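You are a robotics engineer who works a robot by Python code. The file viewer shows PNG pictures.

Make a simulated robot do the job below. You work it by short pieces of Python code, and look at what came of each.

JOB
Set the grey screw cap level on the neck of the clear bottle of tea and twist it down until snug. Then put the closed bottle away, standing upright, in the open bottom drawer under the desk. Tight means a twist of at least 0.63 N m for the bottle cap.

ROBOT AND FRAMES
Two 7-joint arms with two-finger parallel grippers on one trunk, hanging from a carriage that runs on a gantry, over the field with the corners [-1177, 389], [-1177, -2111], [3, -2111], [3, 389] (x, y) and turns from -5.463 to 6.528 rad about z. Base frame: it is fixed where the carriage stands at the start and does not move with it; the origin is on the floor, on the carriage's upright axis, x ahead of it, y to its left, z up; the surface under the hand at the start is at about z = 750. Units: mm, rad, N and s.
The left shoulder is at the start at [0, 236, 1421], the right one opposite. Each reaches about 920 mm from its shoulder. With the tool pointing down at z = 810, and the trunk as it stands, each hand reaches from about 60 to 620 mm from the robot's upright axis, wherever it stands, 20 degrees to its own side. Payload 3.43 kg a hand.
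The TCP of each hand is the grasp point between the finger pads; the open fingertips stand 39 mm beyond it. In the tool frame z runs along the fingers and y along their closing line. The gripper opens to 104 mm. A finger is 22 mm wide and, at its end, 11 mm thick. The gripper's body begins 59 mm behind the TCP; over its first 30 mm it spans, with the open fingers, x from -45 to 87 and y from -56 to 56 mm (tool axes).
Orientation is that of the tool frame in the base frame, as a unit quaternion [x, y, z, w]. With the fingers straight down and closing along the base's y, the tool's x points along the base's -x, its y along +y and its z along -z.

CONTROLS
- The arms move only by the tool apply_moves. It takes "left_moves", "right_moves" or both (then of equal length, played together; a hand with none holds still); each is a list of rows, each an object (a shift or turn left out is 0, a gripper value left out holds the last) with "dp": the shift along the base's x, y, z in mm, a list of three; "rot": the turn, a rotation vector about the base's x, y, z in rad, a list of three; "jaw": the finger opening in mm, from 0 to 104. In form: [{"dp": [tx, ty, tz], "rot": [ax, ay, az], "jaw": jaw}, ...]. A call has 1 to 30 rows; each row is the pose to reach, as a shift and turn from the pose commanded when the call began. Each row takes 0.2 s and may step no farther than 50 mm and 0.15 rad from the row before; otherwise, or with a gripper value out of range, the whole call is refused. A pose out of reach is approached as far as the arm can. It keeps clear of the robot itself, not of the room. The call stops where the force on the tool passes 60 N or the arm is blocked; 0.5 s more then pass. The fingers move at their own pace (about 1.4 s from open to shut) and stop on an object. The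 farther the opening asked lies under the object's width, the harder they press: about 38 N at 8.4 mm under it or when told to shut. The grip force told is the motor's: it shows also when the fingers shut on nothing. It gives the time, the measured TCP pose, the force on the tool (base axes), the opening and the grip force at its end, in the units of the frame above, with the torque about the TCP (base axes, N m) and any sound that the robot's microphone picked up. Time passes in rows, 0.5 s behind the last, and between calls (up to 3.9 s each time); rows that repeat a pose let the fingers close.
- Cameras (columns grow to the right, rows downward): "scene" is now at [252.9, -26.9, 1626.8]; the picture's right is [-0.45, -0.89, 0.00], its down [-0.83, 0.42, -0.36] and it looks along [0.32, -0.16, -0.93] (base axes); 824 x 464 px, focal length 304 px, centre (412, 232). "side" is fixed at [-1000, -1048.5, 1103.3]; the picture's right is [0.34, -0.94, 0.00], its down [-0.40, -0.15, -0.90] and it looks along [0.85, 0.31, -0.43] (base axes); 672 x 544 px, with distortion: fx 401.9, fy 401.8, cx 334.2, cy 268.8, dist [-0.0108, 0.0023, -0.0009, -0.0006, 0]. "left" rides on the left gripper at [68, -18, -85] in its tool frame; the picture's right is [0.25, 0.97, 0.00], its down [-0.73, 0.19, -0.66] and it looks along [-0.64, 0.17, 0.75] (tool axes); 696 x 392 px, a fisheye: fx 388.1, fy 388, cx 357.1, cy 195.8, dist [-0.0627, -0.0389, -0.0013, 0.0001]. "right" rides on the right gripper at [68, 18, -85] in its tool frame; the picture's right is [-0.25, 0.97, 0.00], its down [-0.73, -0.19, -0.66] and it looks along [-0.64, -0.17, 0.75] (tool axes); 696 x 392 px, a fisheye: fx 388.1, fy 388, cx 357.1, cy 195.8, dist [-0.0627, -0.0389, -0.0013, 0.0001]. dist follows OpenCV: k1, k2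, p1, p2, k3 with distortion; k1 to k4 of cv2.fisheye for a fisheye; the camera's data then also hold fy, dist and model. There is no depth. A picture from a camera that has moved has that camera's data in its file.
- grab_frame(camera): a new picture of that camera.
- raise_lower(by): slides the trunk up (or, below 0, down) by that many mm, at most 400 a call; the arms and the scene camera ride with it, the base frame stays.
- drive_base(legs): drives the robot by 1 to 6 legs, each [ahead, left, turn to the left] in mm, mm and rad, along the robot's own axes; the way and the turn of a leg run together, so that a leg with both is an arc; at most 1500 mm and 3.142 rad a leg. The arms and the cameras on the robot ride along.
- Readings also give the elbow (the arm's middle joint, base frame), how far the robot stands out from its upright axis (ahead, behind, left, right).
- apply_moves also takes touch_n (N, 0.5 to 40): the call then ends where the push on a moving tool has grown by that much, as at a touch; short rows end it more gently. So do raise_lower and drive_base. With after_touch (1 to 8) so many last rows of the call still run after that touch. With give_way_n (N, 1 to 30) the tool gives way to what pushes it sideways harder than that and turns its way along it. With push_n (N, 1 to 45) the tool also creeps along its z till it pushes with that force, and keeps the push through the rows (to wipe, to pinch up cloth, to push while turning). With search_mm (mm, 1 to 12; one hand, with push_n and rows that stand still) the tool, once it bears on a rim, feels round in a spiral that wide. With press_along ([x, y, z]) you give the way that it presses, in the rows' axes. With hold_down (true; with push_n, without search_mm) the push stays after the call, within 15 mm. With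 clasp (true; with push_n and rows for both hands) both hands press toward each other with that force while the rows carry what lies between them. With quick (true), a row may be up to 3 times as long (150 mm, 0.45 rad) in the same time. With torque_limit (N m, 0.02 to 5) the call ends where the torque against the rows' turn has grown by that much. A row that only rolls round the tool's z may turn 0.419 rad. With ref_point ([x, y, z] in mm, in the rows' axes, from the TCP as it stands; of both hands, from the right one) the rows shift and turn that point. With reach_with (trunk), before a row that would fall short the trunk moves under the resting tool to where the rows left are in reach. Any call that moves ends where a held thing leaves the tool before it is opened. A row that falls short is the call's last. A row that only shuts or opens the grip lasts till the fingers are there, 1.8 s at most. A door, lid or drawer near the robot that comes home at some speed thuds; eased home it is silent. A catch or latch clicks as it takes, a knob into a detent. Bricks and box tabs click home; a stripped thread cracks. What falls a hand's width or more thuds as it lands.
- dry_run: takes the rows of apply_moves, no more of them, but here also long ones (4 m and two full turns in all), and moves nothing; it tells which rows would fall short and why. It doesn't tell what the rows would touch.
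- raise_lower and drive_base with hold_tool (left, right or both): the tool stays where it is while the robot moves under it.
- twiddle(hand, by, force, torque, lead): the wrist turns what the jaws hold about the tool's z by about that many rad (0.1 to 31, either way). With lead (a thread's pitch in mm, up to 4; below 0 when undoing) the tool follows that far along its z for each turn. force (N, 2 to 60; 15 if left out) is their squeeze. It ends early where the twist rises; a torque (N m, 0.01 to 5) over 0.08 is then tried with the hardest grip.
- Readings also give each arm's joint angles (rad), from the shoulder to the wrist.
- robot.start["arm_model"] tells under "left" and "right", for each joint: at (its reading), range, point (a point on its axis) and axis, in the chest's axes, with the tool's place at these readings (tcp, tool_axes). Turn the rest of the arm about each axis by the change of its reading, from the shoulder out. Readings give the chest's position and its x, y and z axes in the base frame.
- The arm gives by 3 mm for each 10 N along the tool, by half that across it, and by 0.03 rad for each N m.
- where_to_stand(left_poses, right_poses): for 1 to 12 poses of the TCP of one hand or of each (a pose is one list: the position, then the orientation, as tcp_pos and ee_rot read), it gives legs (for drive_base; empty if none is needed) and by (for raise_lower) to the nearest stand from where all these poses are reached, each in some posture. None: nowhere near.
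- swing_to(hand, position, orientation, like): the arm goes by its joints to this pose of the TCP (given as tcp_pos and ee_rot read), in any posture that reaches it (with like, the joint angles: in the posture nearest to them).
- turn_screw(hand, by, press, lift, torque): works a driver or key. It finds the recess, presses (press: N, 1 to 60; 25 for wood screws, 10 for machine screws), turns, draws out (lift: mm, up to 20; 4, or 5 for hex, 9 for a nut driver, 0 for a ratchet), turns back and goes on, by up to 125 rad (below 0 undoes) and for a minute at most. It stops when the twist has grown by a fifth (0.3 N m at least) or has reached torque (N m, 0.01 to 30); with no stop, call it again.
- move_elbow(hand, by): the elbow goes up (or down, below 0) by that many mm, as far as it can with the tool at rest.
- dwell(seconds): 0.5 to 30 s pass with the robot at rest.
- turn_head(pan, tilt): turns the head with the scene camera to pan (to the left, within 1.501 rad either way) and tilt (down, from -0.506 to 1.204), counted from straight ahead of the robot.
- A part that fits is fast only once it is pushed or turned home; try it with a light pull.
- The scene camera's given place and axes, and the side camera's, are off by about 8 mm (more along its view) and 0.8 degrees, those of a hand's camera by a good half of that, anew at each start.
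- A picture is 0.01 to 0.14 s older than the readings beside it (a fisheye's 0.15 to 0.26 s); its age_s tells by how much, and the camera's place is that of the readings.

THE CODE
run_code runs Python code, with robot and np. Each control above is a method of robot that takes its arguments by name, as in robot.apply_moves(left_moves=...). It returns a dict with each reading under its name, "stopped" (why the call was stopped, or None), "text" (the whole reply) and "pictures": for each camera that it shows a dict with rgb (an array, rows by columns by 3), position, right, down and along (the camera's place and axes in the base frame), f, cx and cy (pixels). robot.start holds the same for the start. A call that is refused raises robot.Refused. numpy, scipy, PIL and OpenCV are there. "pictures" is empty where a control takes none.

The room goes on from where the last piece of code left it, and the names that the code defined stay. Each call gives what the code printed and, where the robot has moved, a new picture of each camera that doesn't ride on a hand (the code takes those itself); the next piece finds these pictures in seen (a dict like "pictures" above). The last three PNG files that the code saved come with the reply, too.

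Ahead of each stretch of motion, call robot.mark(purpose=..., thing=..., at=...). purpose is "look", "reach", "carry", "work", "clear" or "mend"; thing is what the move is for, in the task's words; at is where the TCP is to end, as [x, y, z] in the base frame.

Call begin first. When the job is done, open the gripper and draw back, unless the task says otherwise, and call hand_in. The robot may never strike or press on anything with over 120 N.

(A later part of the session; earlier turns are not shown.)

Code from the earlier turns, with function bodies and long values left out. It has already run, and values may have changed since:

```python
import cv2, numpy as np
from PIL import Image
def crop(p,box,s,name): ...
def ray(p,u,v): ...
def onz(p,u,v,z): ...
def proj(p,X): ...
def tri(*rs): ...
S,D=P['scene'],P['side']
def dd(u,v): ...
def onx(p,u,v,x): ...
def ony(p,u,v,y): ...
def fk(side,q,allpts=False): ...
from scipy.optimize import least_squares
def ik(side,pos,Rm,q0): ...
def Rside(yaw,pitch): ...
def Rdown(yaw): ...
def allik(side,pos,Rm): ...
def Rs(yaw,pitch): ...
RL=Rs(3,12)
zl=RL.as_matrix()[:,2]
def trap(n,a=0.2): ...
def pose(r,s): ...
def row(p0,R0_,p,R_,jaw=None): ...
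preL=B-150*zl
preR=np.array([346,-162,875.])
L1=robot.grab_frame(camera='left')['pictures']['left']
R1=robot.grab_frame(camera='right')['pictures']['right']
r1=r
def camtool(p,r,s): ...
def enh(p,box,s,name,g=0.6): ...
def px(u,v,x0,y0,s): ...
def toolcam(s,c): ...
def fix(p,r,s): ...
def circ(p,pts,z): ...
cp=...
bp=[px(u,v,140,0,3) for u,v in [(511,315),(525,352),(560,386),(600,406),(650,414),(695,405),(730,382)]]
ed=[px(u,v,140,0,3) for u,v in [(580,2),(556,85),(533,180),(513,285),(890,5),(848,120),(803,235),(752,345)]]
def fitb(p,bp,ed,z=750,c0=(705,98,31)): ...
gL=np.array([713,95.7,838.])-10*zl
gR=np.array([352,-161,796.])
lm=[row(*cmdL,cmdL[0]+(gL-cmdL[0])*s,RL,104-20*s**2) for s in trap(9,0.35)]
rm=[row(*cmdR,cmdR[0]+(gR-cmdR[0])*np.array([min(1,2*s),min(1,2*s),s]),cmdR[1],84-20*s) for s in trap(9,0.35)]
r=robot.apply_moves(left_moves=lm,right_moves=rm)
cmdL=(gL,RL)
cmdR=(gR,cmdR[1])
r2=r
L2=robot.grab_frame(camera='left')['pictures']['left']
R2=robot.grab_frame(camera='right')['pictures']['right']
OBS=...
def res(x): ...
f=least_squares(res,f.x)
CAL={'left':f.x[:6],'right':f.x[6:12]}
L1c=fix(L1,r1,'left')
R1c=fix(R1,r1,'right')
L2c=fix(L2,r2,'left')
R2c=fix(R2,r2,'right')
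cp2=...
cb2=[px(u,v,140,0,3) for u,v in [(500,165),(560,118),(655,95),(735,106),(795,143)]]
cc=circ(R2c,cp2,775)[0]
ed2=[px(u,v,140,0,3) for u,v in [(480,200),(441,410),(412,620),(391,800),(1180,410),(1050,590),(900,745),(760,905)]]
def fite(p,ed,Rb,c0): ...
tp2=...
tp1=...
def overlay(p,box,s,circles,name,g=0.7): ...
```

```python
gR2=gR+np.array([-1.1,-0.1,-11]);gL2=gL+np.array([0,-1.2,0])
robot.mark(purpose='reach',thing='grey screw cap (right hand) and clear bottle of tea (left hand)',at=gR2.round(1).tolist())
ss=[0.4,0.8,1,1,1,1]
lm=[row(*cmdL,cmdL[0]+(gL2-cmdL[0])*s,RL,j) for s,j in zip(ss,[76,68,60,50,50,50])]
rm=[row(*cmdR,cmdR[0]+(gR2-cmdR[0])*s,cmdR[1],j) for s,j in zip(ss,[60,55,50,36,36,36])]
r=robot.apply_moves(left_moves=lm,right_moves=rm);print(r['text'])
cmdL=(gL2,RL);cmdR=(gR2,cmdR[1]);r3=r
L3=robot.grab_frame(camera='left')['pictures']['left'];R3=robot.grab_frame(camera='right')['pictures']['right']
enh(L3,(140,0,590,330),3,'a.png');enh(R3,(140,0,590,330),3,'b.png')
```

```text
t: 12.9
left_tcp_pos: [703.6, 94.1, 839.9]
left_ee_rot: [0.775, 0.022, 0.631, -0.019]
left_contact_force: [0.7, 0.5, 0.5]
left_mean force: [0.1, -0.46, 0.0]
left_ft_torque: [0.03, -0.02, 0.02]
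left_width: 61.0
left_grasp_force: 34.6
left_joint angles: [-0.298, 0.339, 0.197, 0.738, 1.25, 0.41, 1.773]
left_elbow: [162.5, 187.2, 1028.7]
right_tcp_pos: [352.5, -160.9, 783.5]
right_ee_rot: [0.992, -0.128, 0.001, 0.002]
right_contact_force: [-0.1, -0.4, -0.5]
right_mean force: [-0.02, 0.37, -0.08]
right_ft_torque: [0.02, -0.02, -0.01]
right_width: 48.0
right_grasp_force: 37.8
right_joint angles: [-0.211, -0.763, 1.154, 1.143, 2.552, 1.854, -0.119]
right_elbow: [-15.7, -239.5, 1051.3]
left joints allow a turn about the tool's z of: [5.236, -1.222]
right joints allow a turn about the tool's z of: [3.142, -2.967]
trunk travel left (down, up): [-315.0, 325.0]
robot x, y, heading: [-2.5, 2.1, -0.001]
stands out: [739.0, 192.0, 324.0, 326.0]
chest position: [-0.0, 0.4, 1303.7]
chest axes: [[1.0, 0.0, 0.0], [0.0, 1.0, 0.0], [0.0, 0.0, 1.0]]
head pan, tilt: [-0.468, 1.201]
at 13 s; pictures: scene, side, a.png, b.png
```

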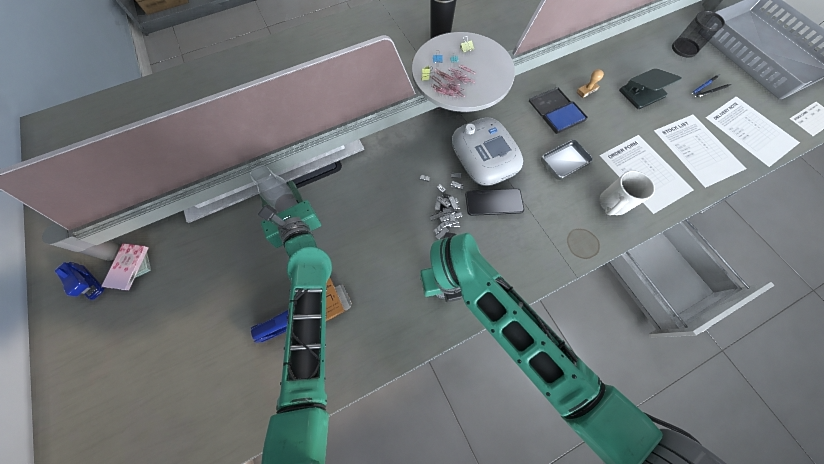

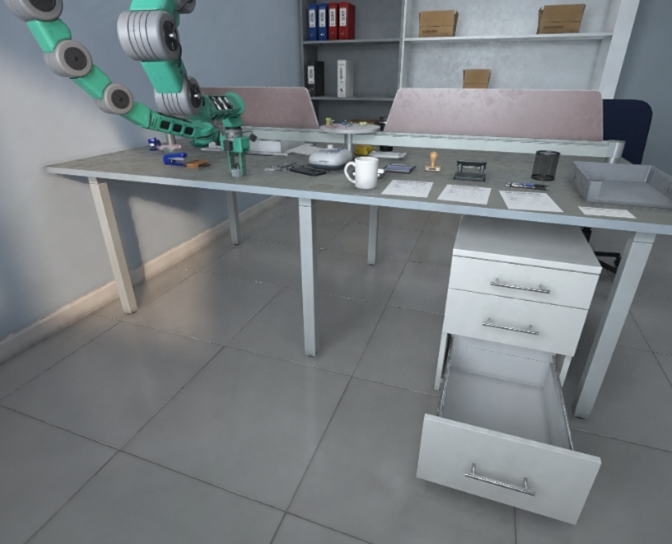

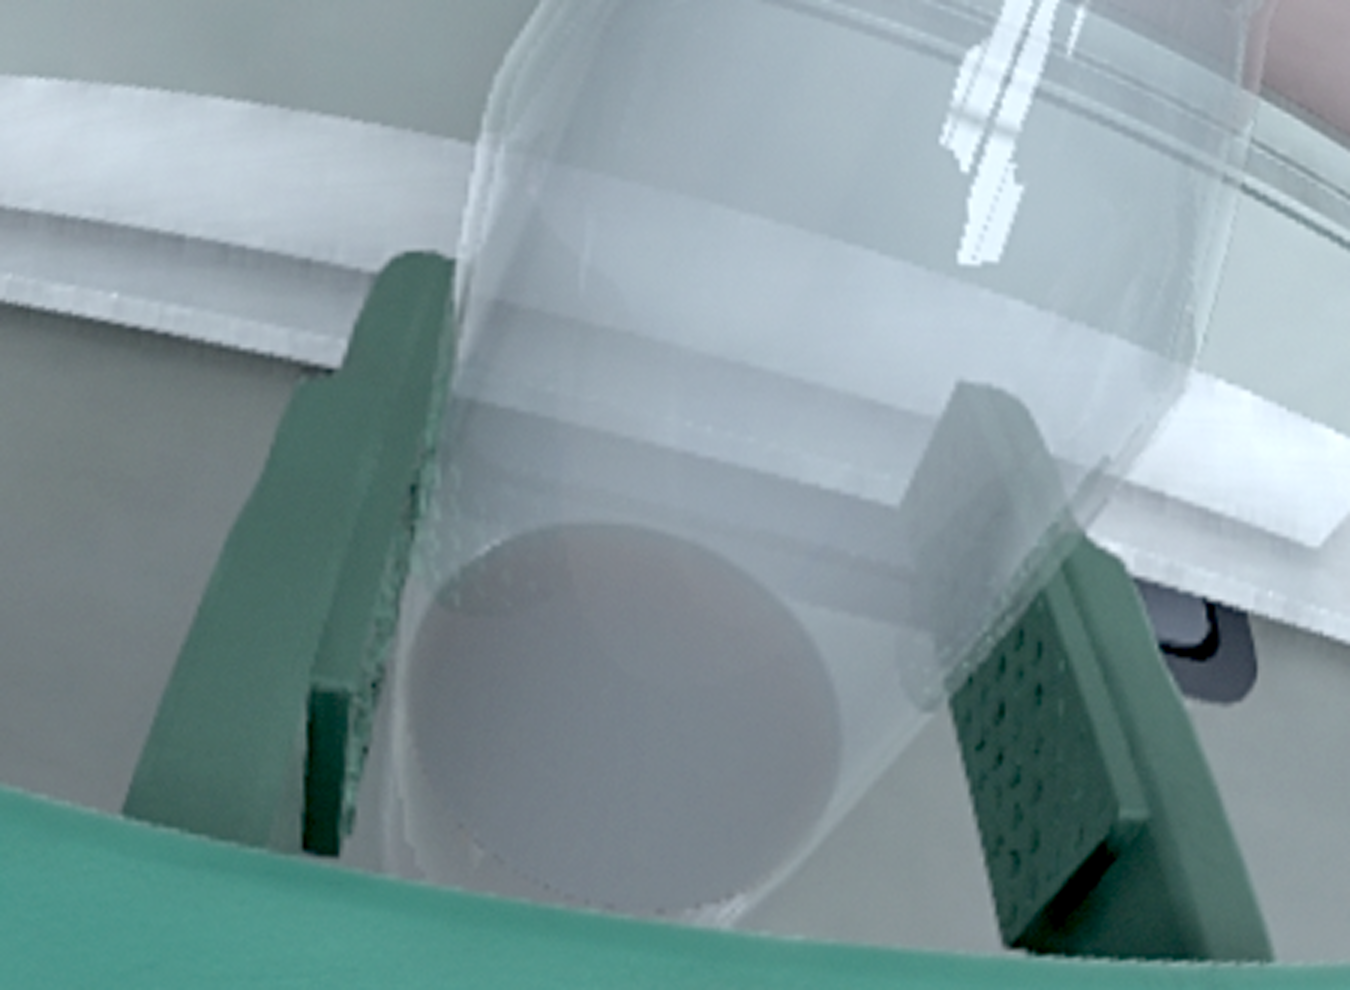

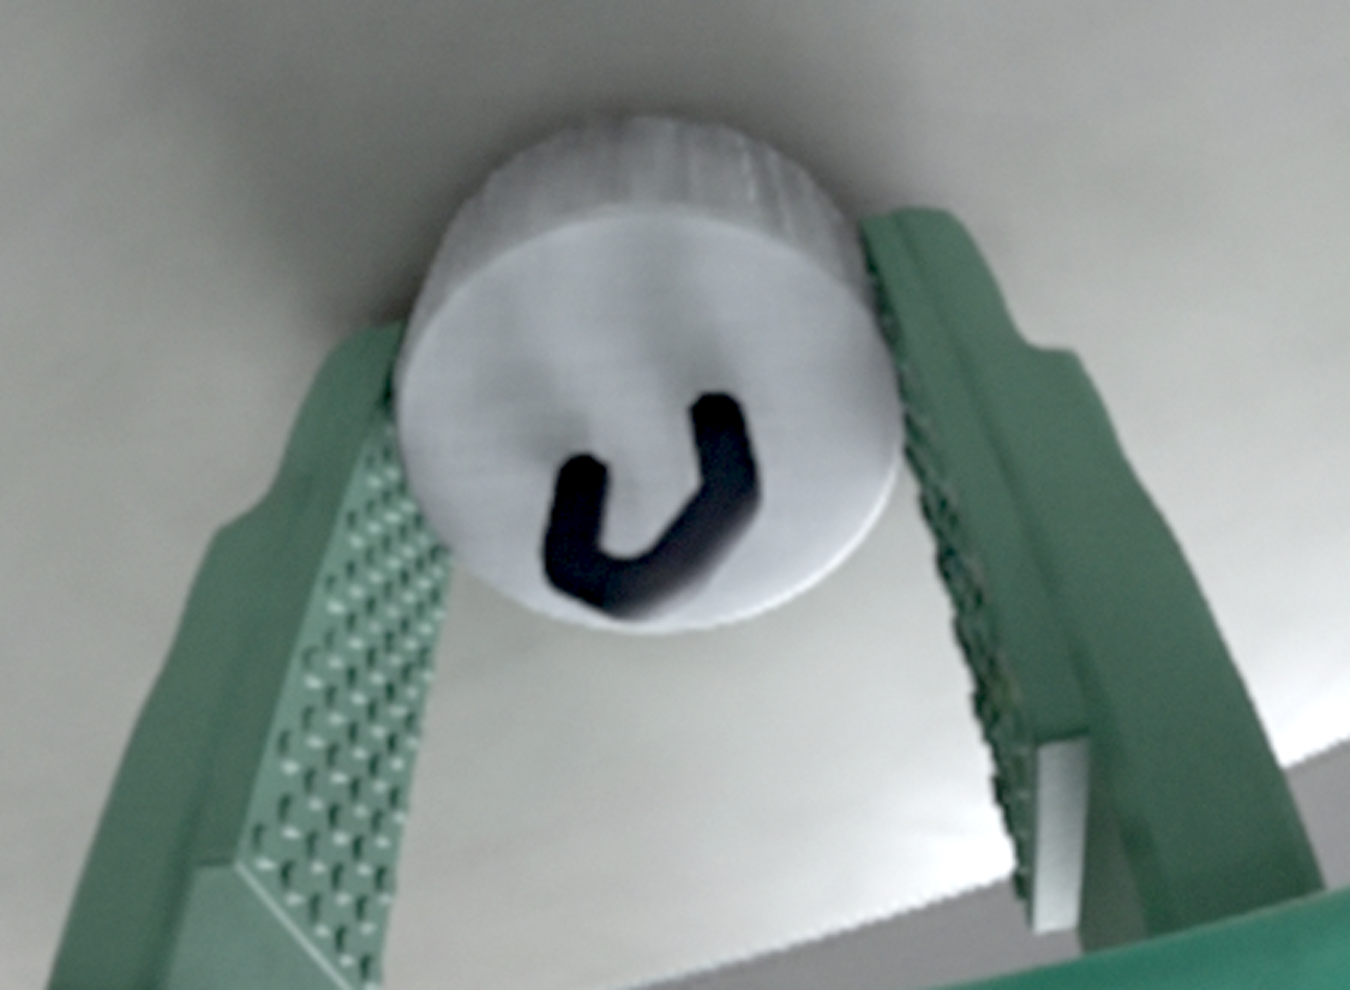

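```python
L3c=fix(L3,r3,'left');R3c=fix(R3,r3,'right')
cp3=[px(u,v,140,0,3) for u,v in [(398,420),(420,510),(510,600),(655,634),(790,595),(875,515),(902,420),(868,325),(780,245),(655,211),(525,240),(430,325)]]
TR=toolcam('right',CAL['right']);TL=toolcam('left',CAL['left'])
for z in (8,11,14): print(z,circ(TR,cp3,z))
ed3=[px(u,v,140,0,3) for u,v in [(468,200),(459,255),(385,800),(1175,410),(1040,590),(890,745),(755,905)]]
tp3=[px(u,v,140,0,3) for u,v in [(409,690),(440,595),(520,535),(605,522),(715,552),(805,635),(842,735),(818,825),(752,890),(640,910),(532,880)]]
for Rb in (30.5,31,31.5):
    c=fite(L3c,ed3,Rb,(713,96));print(c,L3c['M'].T@(np.r_[c[0],L3c['tcp'][2]]-L3c['tcp']))
print(circ(L3c,tp3,799),L3c['tcp'],cmdL[0])
Sx=seen['scene']
enh(Sx,(240,155,300,215),16,'a.png',1)
# bottle height from side camera, tied to the left hand / desk
for v in (113.5,114.2,):
    o,d=ray(D,228,v);t=(np.array([711,96])-o[:2])@d[:2]/(d[:2]@d[:2]);print('top',o+t*d)
o,d=ray(D,232,155.9);t=(np.array([685,79])-o[:2])@d[:2]/(d[:2]@d[:2]);print('base',o+t*d)
```

```text
8 (array([ 1.652,  0.016, 23.221]), np.float64(0.194798203429754))
11 (array([-0.353, -0.515, 24.018]), np.float64(0.20148978343253687))
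14 (array([-2.357, -1.047, 24.816]), np.float64(0.2081813634353176))
(array([708.946,  94.692]), array([ 0.3,  0.2, -0.5,  0.4,  0.7, -0.9, -0.3])) [1.015 0.158 4.887]
(array([710.296,  94.36 ]), array([ 0.3,  0.2, -0.5,  0.4,  0.7, -0.9, -0.3])) [1.285 0.565 6.188]
(array([711.645,  94.028]), array([ 0.3,  0.2, -0.5,  0.4,  0.7, -0.9, -0.3])) [1.555 0.972 7.489]
(array([710.202,  93.934,  29.911]), np.float64(0.22017567021710097)) [703.954  94.57  839.59 ] [703.232  93.988 840.079]
top [710.35   96.97  956.058]
top [710.165  97.246 953.009]
base [683.352  81.456 768.311]
at 13 s; pictures: a.png
```

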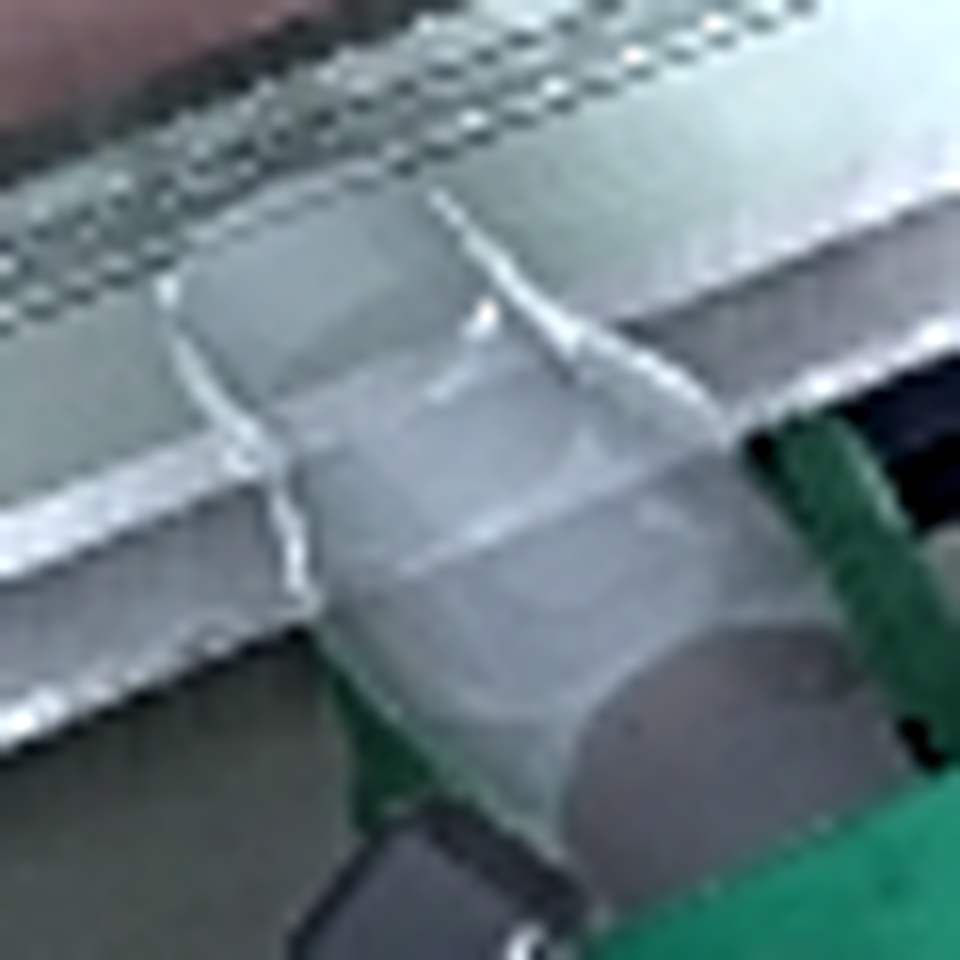

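```python
RL2=Rs(-5,12);wL=np.array([548,-10,cmdL[0][2]-0.7])
BA=wL[:2]+np.array([0.5,0.3])+6.4*np.array([np.cos(np.radians(-5)),np.sin(np.radians(-5))])
hR=np.r_[BA-np.array([0.8,0.3]),1005.]
print(BA,cmdR[0])
N=24;lm=[];rm=[]
sl=np.r_[trap(18,0.35),np.ones(N-18)]
for a,s in zip(sl,trap(N)):
    h=np.clip((a-0.04)/0.88,0,1);h=h*h*(3-2*h)
    p=cmdL[0]+(wL-cmdL[0])*h+np.array([0,0,22*np.sin(np.pi*a)**0.8])
    lm.append(row(*cmdL,p,Rs(3-8*h,12)))
    w=s**2*(2.2-1.2*s)
    p=cmdR[0]+(hR-cmdR[0])*np.array([w,w,1-(1-s)**2.5])
    rm.append(row(*cmdR,p,Rdown(165+145*s)))
d=robot.dry_run(left_moves=lm,right_moves=rm);print(d['text'])
if 'every row' in d['text']:
    robot.mark(purpose='carry',thing='grey screw cap to the neck of the clear bottle of tea',at=hR.round(1).tolist())
    r=robot.apply_moves(left_moves=lm,right_moves=rm);print(r['text'])
    cmdL=(wL,RL2);cmdR=(hR,Rdown(310));r4=r
    L4=robot.grab_frame(camera='left')['pictures']['left'];R4=robot.grab_frame(camera='right')['pictures']['right']
    enh(L4,(140,0,590,330),3,'a.png');enh(R4,(140,0,590,330),3,'b.png')
    D4=robot.grab_frame(camera='side')['pictures']['side'];enh(D4,(195,80,275,175),10,'c.png',1)
```

```text
[554.876 -10.258] [ 350.9 -161.1  785. ]
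every row is in reach
t: 18.2
left_tcp_pos: [548.7, -9.5, 839.7]
left_ee_rot: [0.777, -0.033, 0.629, 0.026]
left_contact_force: [0.0, -0.4, -0.7]
left_ft_torque: [0.03, -0.09, 0.01]
left_width: 61.0
left_grasp_force: 34.9
left_joint angles: [-0.59, -0.227, 0.543, 1.04, 1.468, 0.574, 1.489]
left_elbow: [42.9, 207.2, 1003.9]
right_tcp_pos: [554.2, -11.2, 1005.6]
right_ee_rot: [0.424, 0.905, -0.001, 0.002]
right_contact_force: [-0.1, -0.5, -0.1]
right_ft_torque: [-0.01, -0.02, 0.03]
right_width: 48.0
right_grasp_force: 38.0
right_joint angles: [-0.386, 0.367, 1.114, 0.314, 2.335, 2.243, -2.683]
right_elbow: [205.4, -153.2, 1175.2]
left joints allow a turn about the tool's z of: [5.061, -1.571]
right joints allow a turn about the tool's z of: [5.934, -0.349]
trunk travel left (down, up): [-315.0, 325.0]
robot x, y, heading: [-2.5, 2.1, -0.001]
stands out: [613.0, 114.0, 336.0, 328.0]
chest position: [0.6, 0.6, 1301.6]
chest axes: [[1.0, 0.0, 0.0], [0.0, 1.0, 0.0], [0.0, 0.0, 1.0]]
head pan, tilt: [-0.468, 1.201]
at 18 s; pictures: scene, side, a.png, b.png, c.png
```

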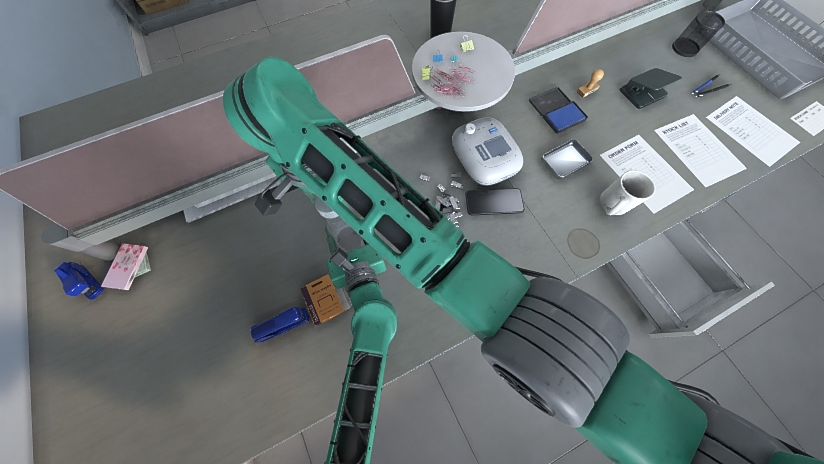

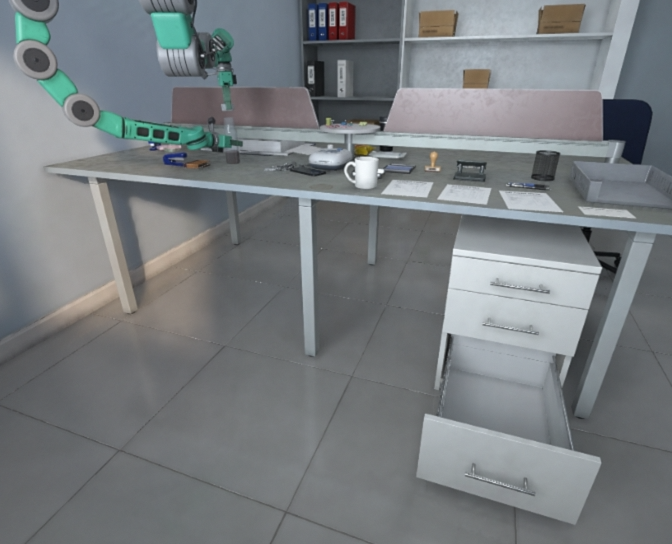

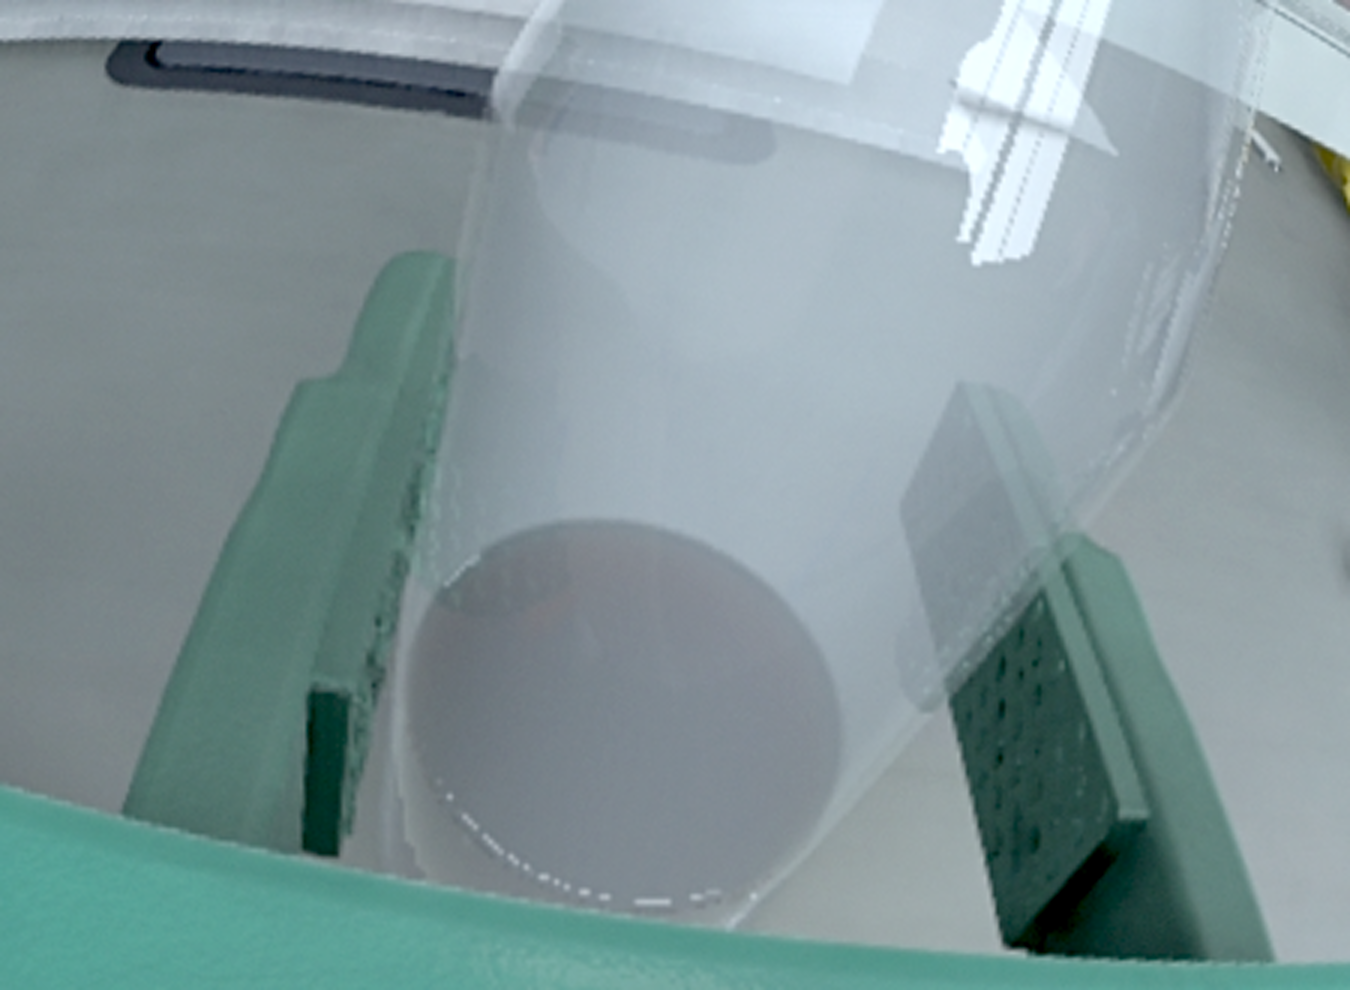

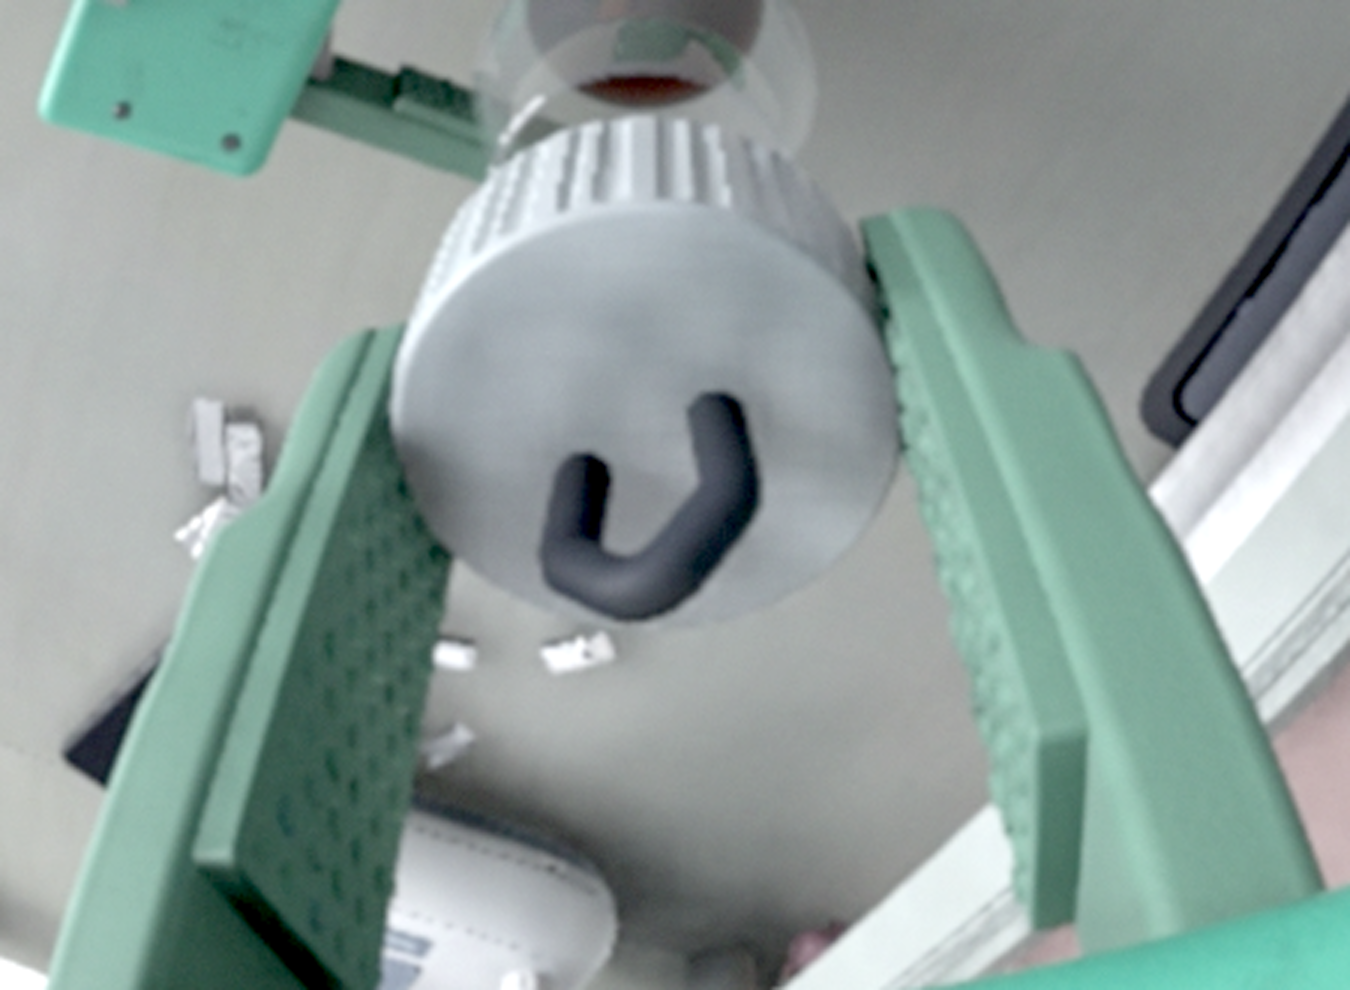

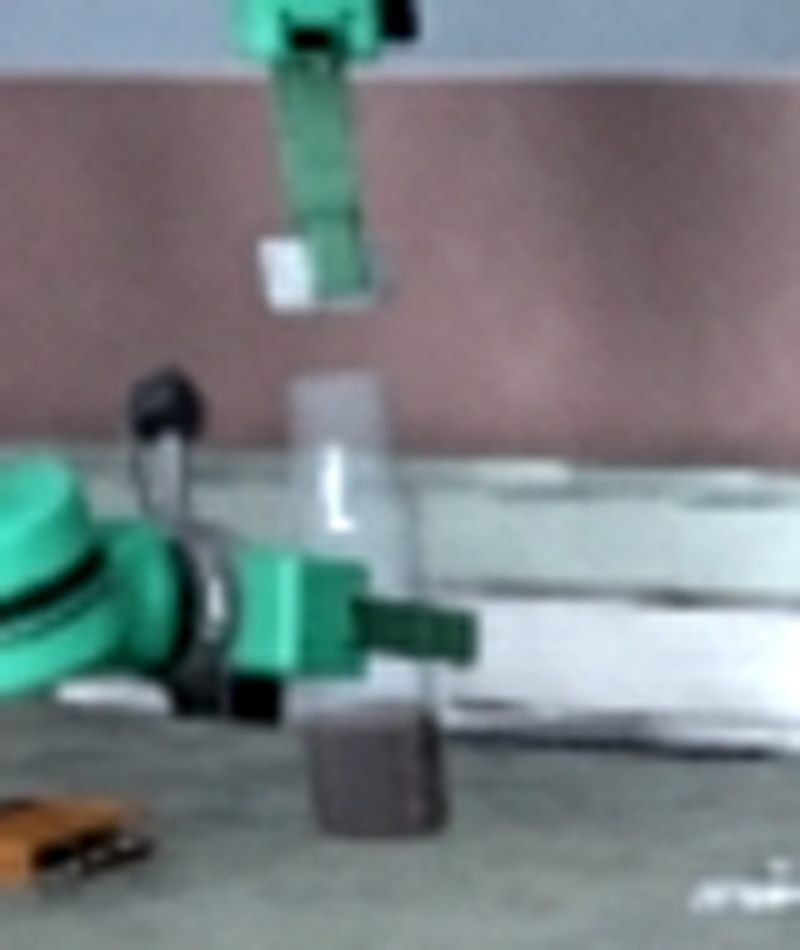

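```python
Rs_=[robot.grab_frame(camera='right')['pictures']['right'] for _ in range(5)]
print([p['position'] for p in Rs_])
R4a=dict(R4);R4a['rgb']=np.mean([p['rgb'] for p in Rs_],0).astype(np.uint8)
R4c=fix(R4a,r4,'right');L4c=fix(L4,r4,'left')
print(fite(L4c,ed3,31,(555,-10)),circ(L4c,tp3,799),R4c['tcp'])
enh(R4c,(285,0,425,70),10,'a.png',1)
overlay(R4c,(285,0,425,70),10,[((555,-10,936),20,(255,0,0)),((555,-10,885),31,(0,0,255)),((555,-10,799),30,(255,255,0))],'b.png',1)
enh(seen['scene'],(300,185,380,265),12,'c.png',1)
```

```text
[array([ 523.4,   53.6, 1090.7]), array([ 523.4,   53.6, 1090.7]), array([ 523.4,   53.6, 1090.7]), array([ 523.4,   53.6, 1090.7]), array([ 523.4,   53.6, 1090.7])]
(array([555.344, -10.267]), array([ 0.3,  0.2, -0.5,  0.3,  0.7, -0.9, -0.1])) (array([555.217, -10.755,  29.954]), np.float64(0.2021849004774275)) [ 553.889  -10.958 1005.499]
at 18 s; pictures: a.png, b.png, c.png
```

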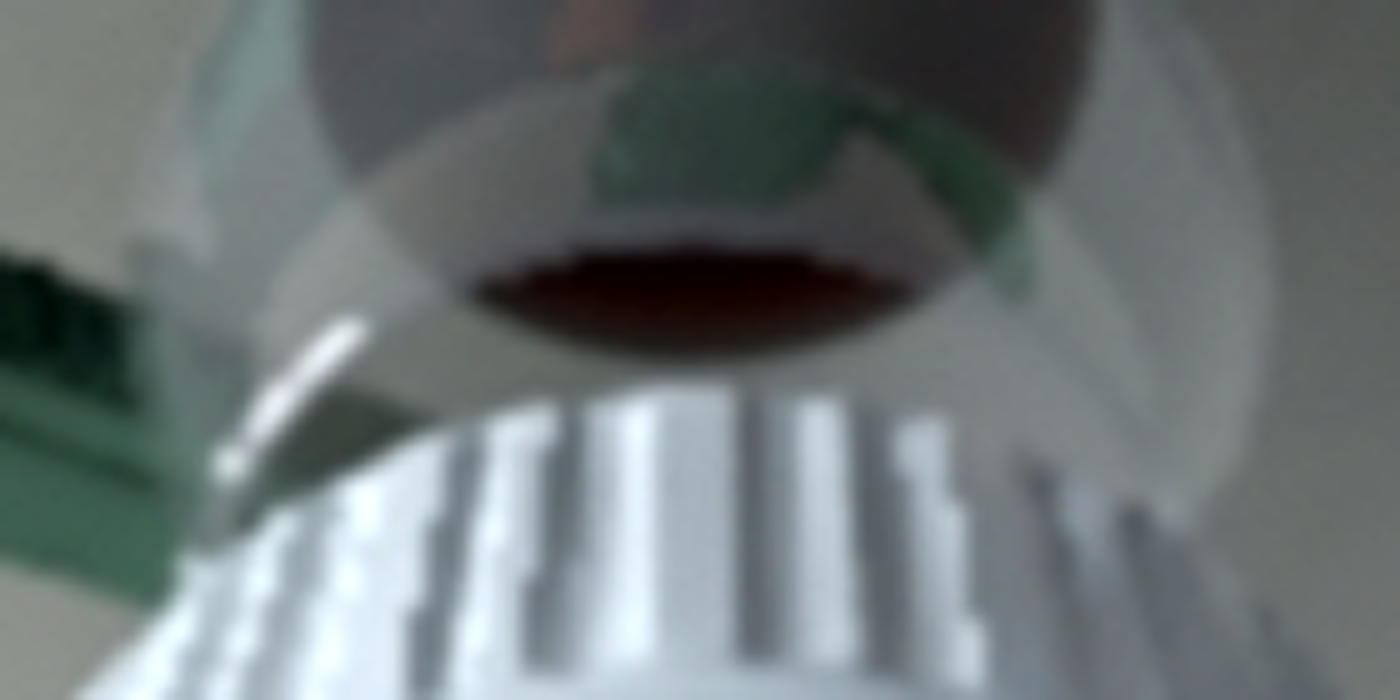

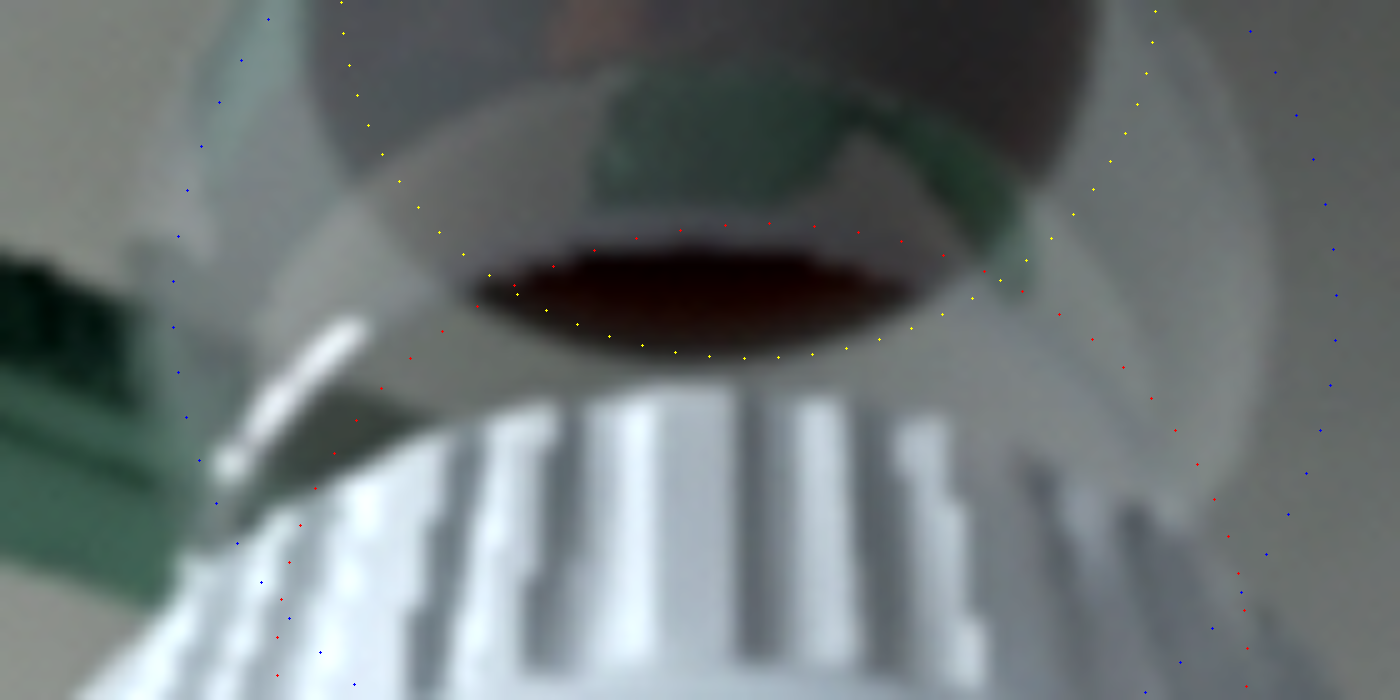

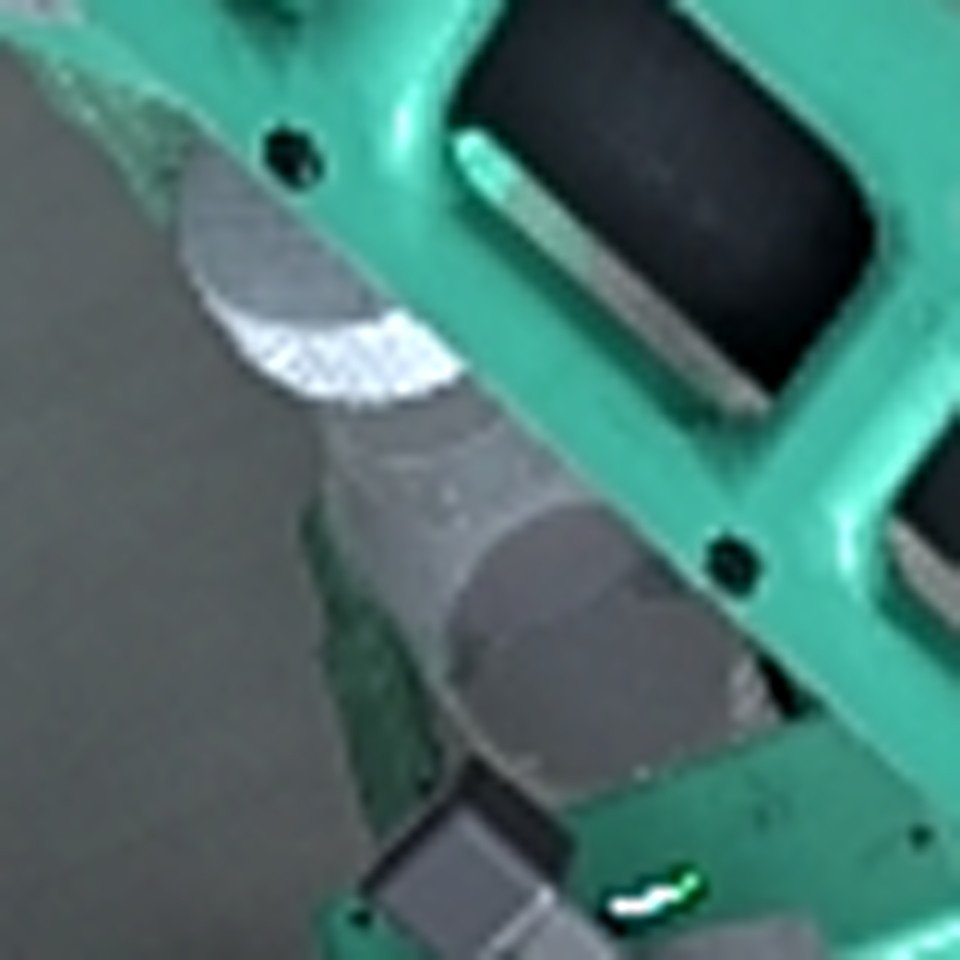

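```python
q=lambda L:[px(u,v,285,0,10) for u,v in L]
inner=q([(236,505),(270,445),(330,385),(400,328),(470,286),(580,248),(700,238),(820,254),(925,292),(1010,345),(1100,430)])
low=q([(262,330),(300,250),(360,188),(460,115),(580,72),(700,62),(840,82),(950,130),(1040,200),(1110,285),(1150,380)])
tea=q([(305,20),(322,120),(360,190),(420,265),(520,325),(690,364),(860,330),(975,268),(1045,185),(1085,90),(1095,20)])
for z in (934,938,942):print(z,circ(R4c,inner,z))
for z in (905,910,915):print(z,circ(R4c,low,z))
print(circ(R4c,tea,799))
cp4=[px(u,v,140,0,3) for u,v in [(392,420),(420,510),(510,598),(655,631),(790,593),(875,512),(900,420),(868,322),(780,241),(655,206),(525,235),(425,322)]]
print(circ(TR,cp4,11),circ(R4c,cp4,994.5))
print(R4c['M'])
for uv in [(324,304),(336,374)]:
    o,d=ray(D,*px(*uv,195,80,10));t=(np.array([554,-11])-o[:2])@d[:2]/(d[:2]@d[:2]);print(o+t*d)
```

```text
934 (array([553.245, -13.12 ,  20.782]), np.float64(0.09003809940196175))
938 (array([552.55 , -11.568,  20.23 ]), np.float64(0.08764609826662942))
942 (array([551.855, -10.016,  19.677]), np.float64(0.08525409713126575))
905 (array([553.558, -14.087,  22.797]), np.float64(0.09221871018349813))
910 (array([552.821, -12.434,  22.162]), np.float64(0.08965087820417617))
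915 (array([552.083, -10.78 ,  21.527]), np.float64(0.08708304622486034))
(array([552.313, -12.712,  29.215]), np.float64(0.1407541508936509))
(array([ 0.103, -0.61 , 24.087]), np.float64(0.16012673041085485)) (array([553.406, -11.325,  24.121]), np.float64(0.17503313530171521))
[[-0.641  0.768  0.003]
 [ 0.768  0.641 -0.003]
 [-0.004  0.    -1.   ]]
[550.946  -6.454 983.703]
[552.006  -8.025 955.96 ]
at 18 s; pictures: none, as the robot has not moved
```

```python
robot.mark(purpose='carry',thing='grey screw cap onto the neck of the bottle',at=[553.3,-10.7,968])
zs=[4,9,14,19,23]+list(np.arange(25,52,1.5))
rm=[{'dp':[-0.7,-0.1,-float(z)]} for z in zs]
r=robot.apply_moves(right_moves=rm,touch_n=3);print(r['text']);r5=r
R5=robot.grab_frame(camera='right')['pictures']['right'];enh(R5,(140,0,590,330),3,'b.png')
D5=robot.grab_frame(camera='side')['pictures']['side'];enh(D5,(195,80,275,175),10,'c.png',1)
```

```text
t: 23.4
left_tcp_pos: [549.0, -9.3, 839.6]
left_ee_rot: [0.777, -0.033, 0.628, 0.026]
left_contact_force: [0.6, 0.4, -0.7]
left_ft_torque: [0.02, 0.04, 0.03]
left_width: 61.0
left_grasp_force: 35.6
left_joint angles: [-0.59, -0.227, 0.545, 1.038, 1.473, 0.572, 1.485]
left_elbow: [42.9, 207.2, 1003.9]
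right_tcp_pos: [553.0, -9.5, 957.1]
right_ee_rot: [0.423, 0.906, 0.0, 0.0]
right_contact_force: [-1.1, -0.5, -0.1]
right_ft_torque: [0.01, 0.05, 0.03]
right_width: 48.0
right_grasp_force: 37.9
right_joint angles: [-0.387, 0.344, 1.023, 0.353, 2.407, 2.131, -2.616]
right_elbow: [205.0, -152.8, 1154.0]
right joints allow a turn about the tool's z of: [5.76, -0.349]
trunk travel left (down, up): [-315.0, 325.0]
robot x, y, heading: [-2.5, 2.1, -0.001]
stands out: [613.0, 114.0, 336.0, 328.0]
chest position: [0.7, 0.6, 1301.5]
chest axes: [[1.0, 0.0, 0.0001], [0.0, 1.0, 0.0], [-0.0001, 0.0, 1.0]]
head pan, tilt: [-0.468, 1.201]
stopped in row 23 (right hand): the force on the tool changed by as much as was asked; the commanded pose now lies on the row's line, as far along as the tool got
at 23 s; pictures: scene, side, b.png, c.png
```

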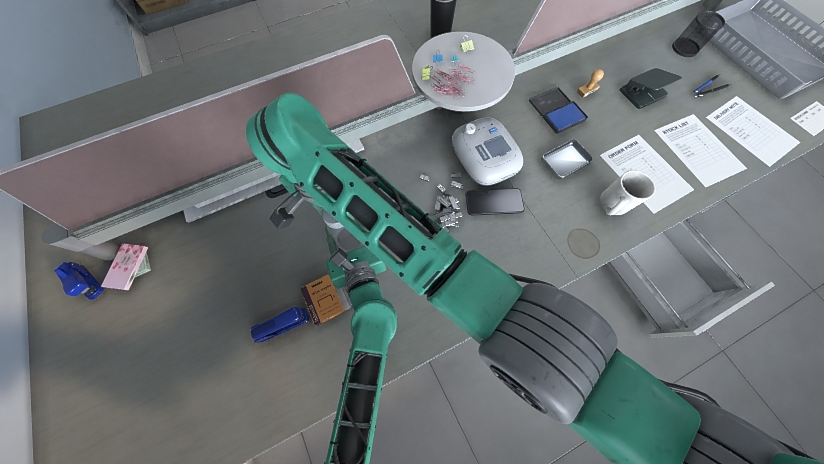

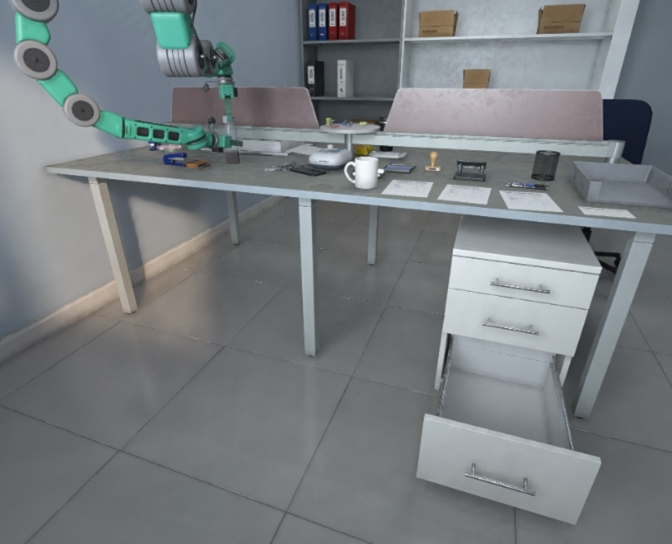

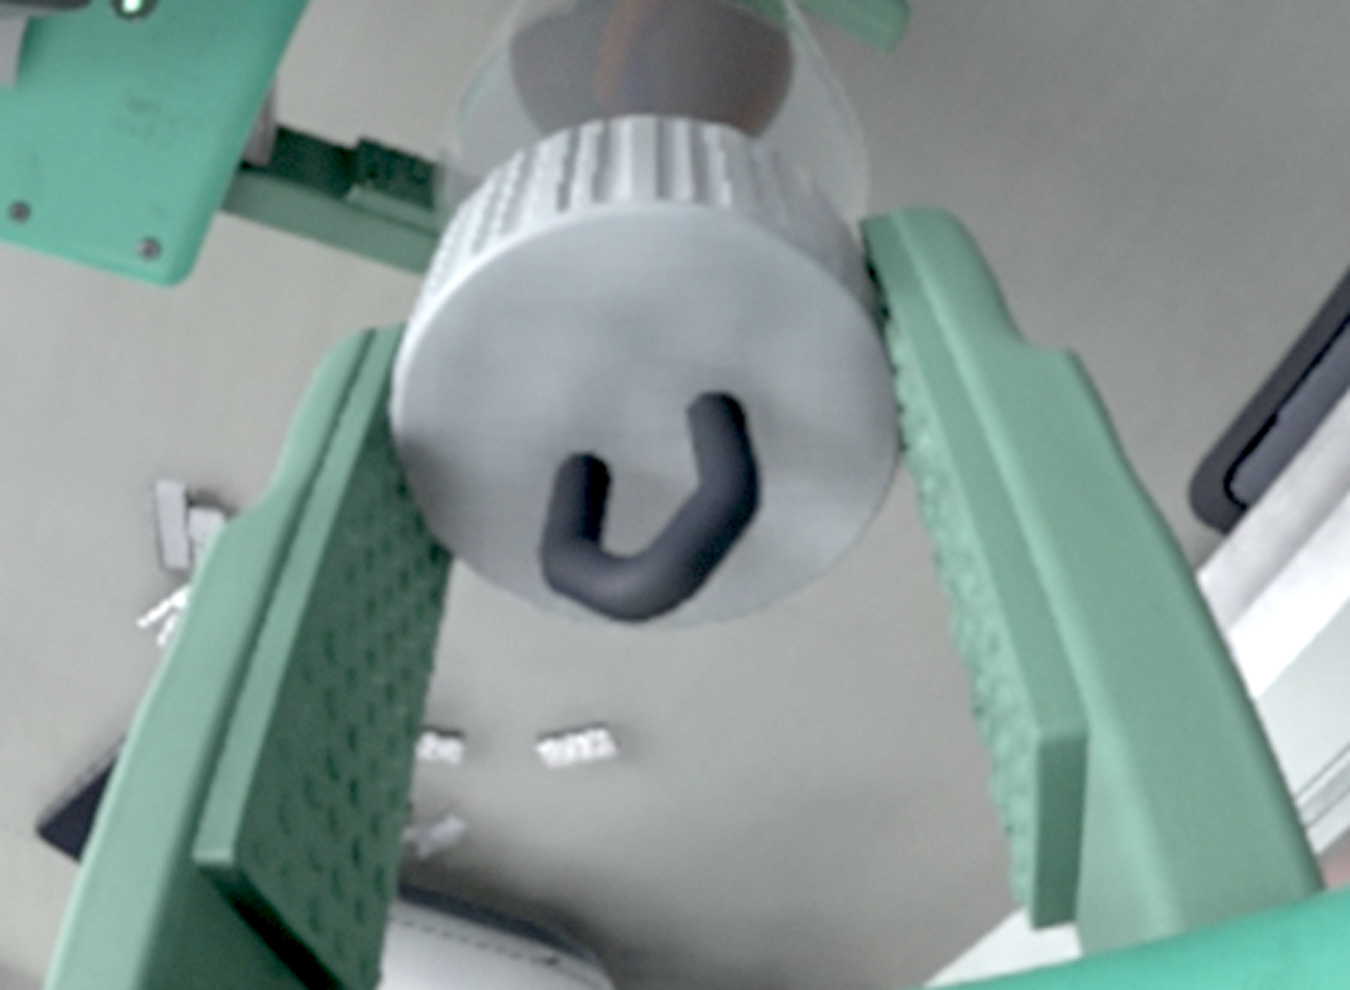

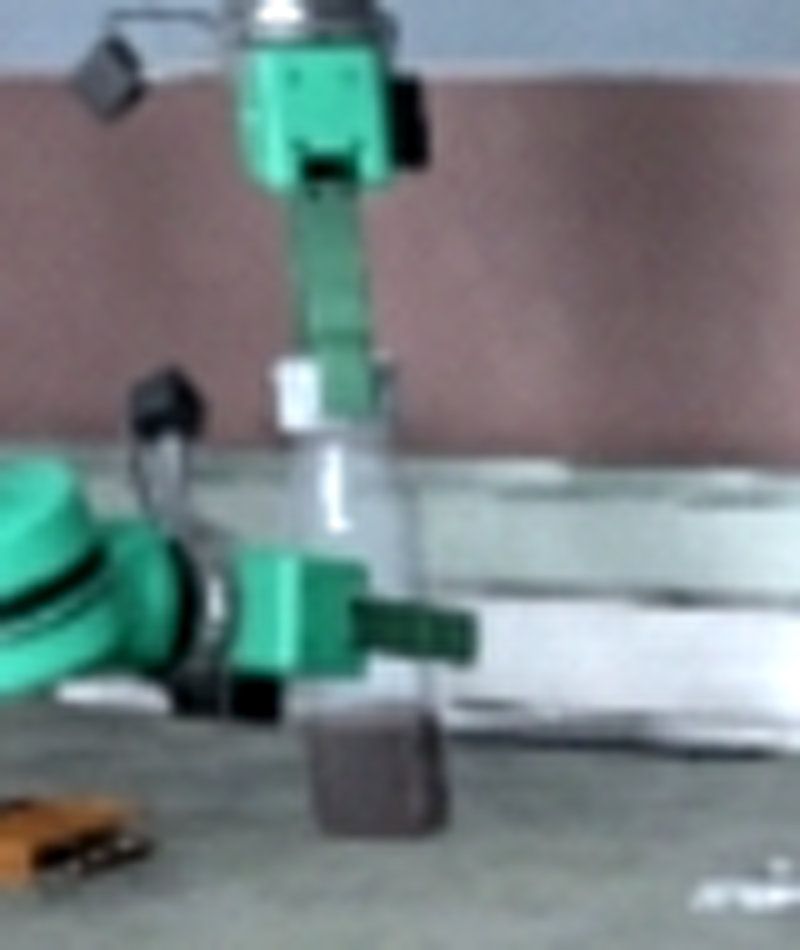

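```python
robot.mark(purpose='work',thing='grey screw cap: twist it down',at=[553,-10,954])
st=[0.06,0.14]+[0.22]*14+[0.19,0.16]+[0.13]*12
ang=np.cumsum(st);print(ang[-1])
r=robot.apply_moves(right_moves=[{'rot':[0,0,-float(a)]} for a in ang],push_n=6,torque_limit=0.3);print(r['text']);r6=r
R6=robot.grab_frame(camera='right')['pictures']['right'];enh(R6,(140,0,590,330),3,'b.png')
D6=robot.grab_frame(camera='side')['pictures']['side'];enh(D6,(195,80,275,175),10,'c.png',1)
```

```text
5.19
t: 29.0
left_tcp_pos: [548.4, -9.8, 840.5]
left_ee_rot: [0.776, -0.032, 0.629, 0.023]
left_contact_force: [-0.2, -1.3, -1.4]
left_ft_torque: [0.07, 0.04, 0.49]
left_width: 61.0
left_grasp_force: 34.9
left_joint angles: [-0.593, -0.222, 0.539, 1.037, 1.461, 0.585, 1.489]
left_elbow: [41.3, 206.9, 1002.9]
right_tcp_pos: [554.6, -9.1, 954.7]
right_ee_rot: [-0.491, 0.871, 0.001, -0.002]
right_contact_force: [0.4, 0.5, 0.6]
right_ft_torque: [0.01, -0.01, -0.53]
right_width: 48.0
right_grasp_force: 37.9
right_joint angles: [-0.387, 0.49, 0.45, 0.93, 2.239, 2.393, 1.599]
right_elbow: [212.5, -146.9, 1096.9]
right joints allow a turn about the tool's z of: [1.396, -4.712]
trunk travel left (down, up): [-315.0, 325.0]
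robot x, y, heading: [-2.5, 2.1, -0.001]
stands out: [615.0, 113.0, 336.0, 328.0]
chest position: [0.7, 0.6, 1301.4]
chest axes: [[1.0, -0.0001, 0.0], [0.0001, 1.0, 0.0], [0.0, 0.0, 1.0]]
head pan, tilt: [-0.468, 1.201]
stopped in row 26 (right hand): the torque grew by the amount asked; the commanded pose is now the measured one
at 29 s; pictures: scene, side, b.png, c.png
```

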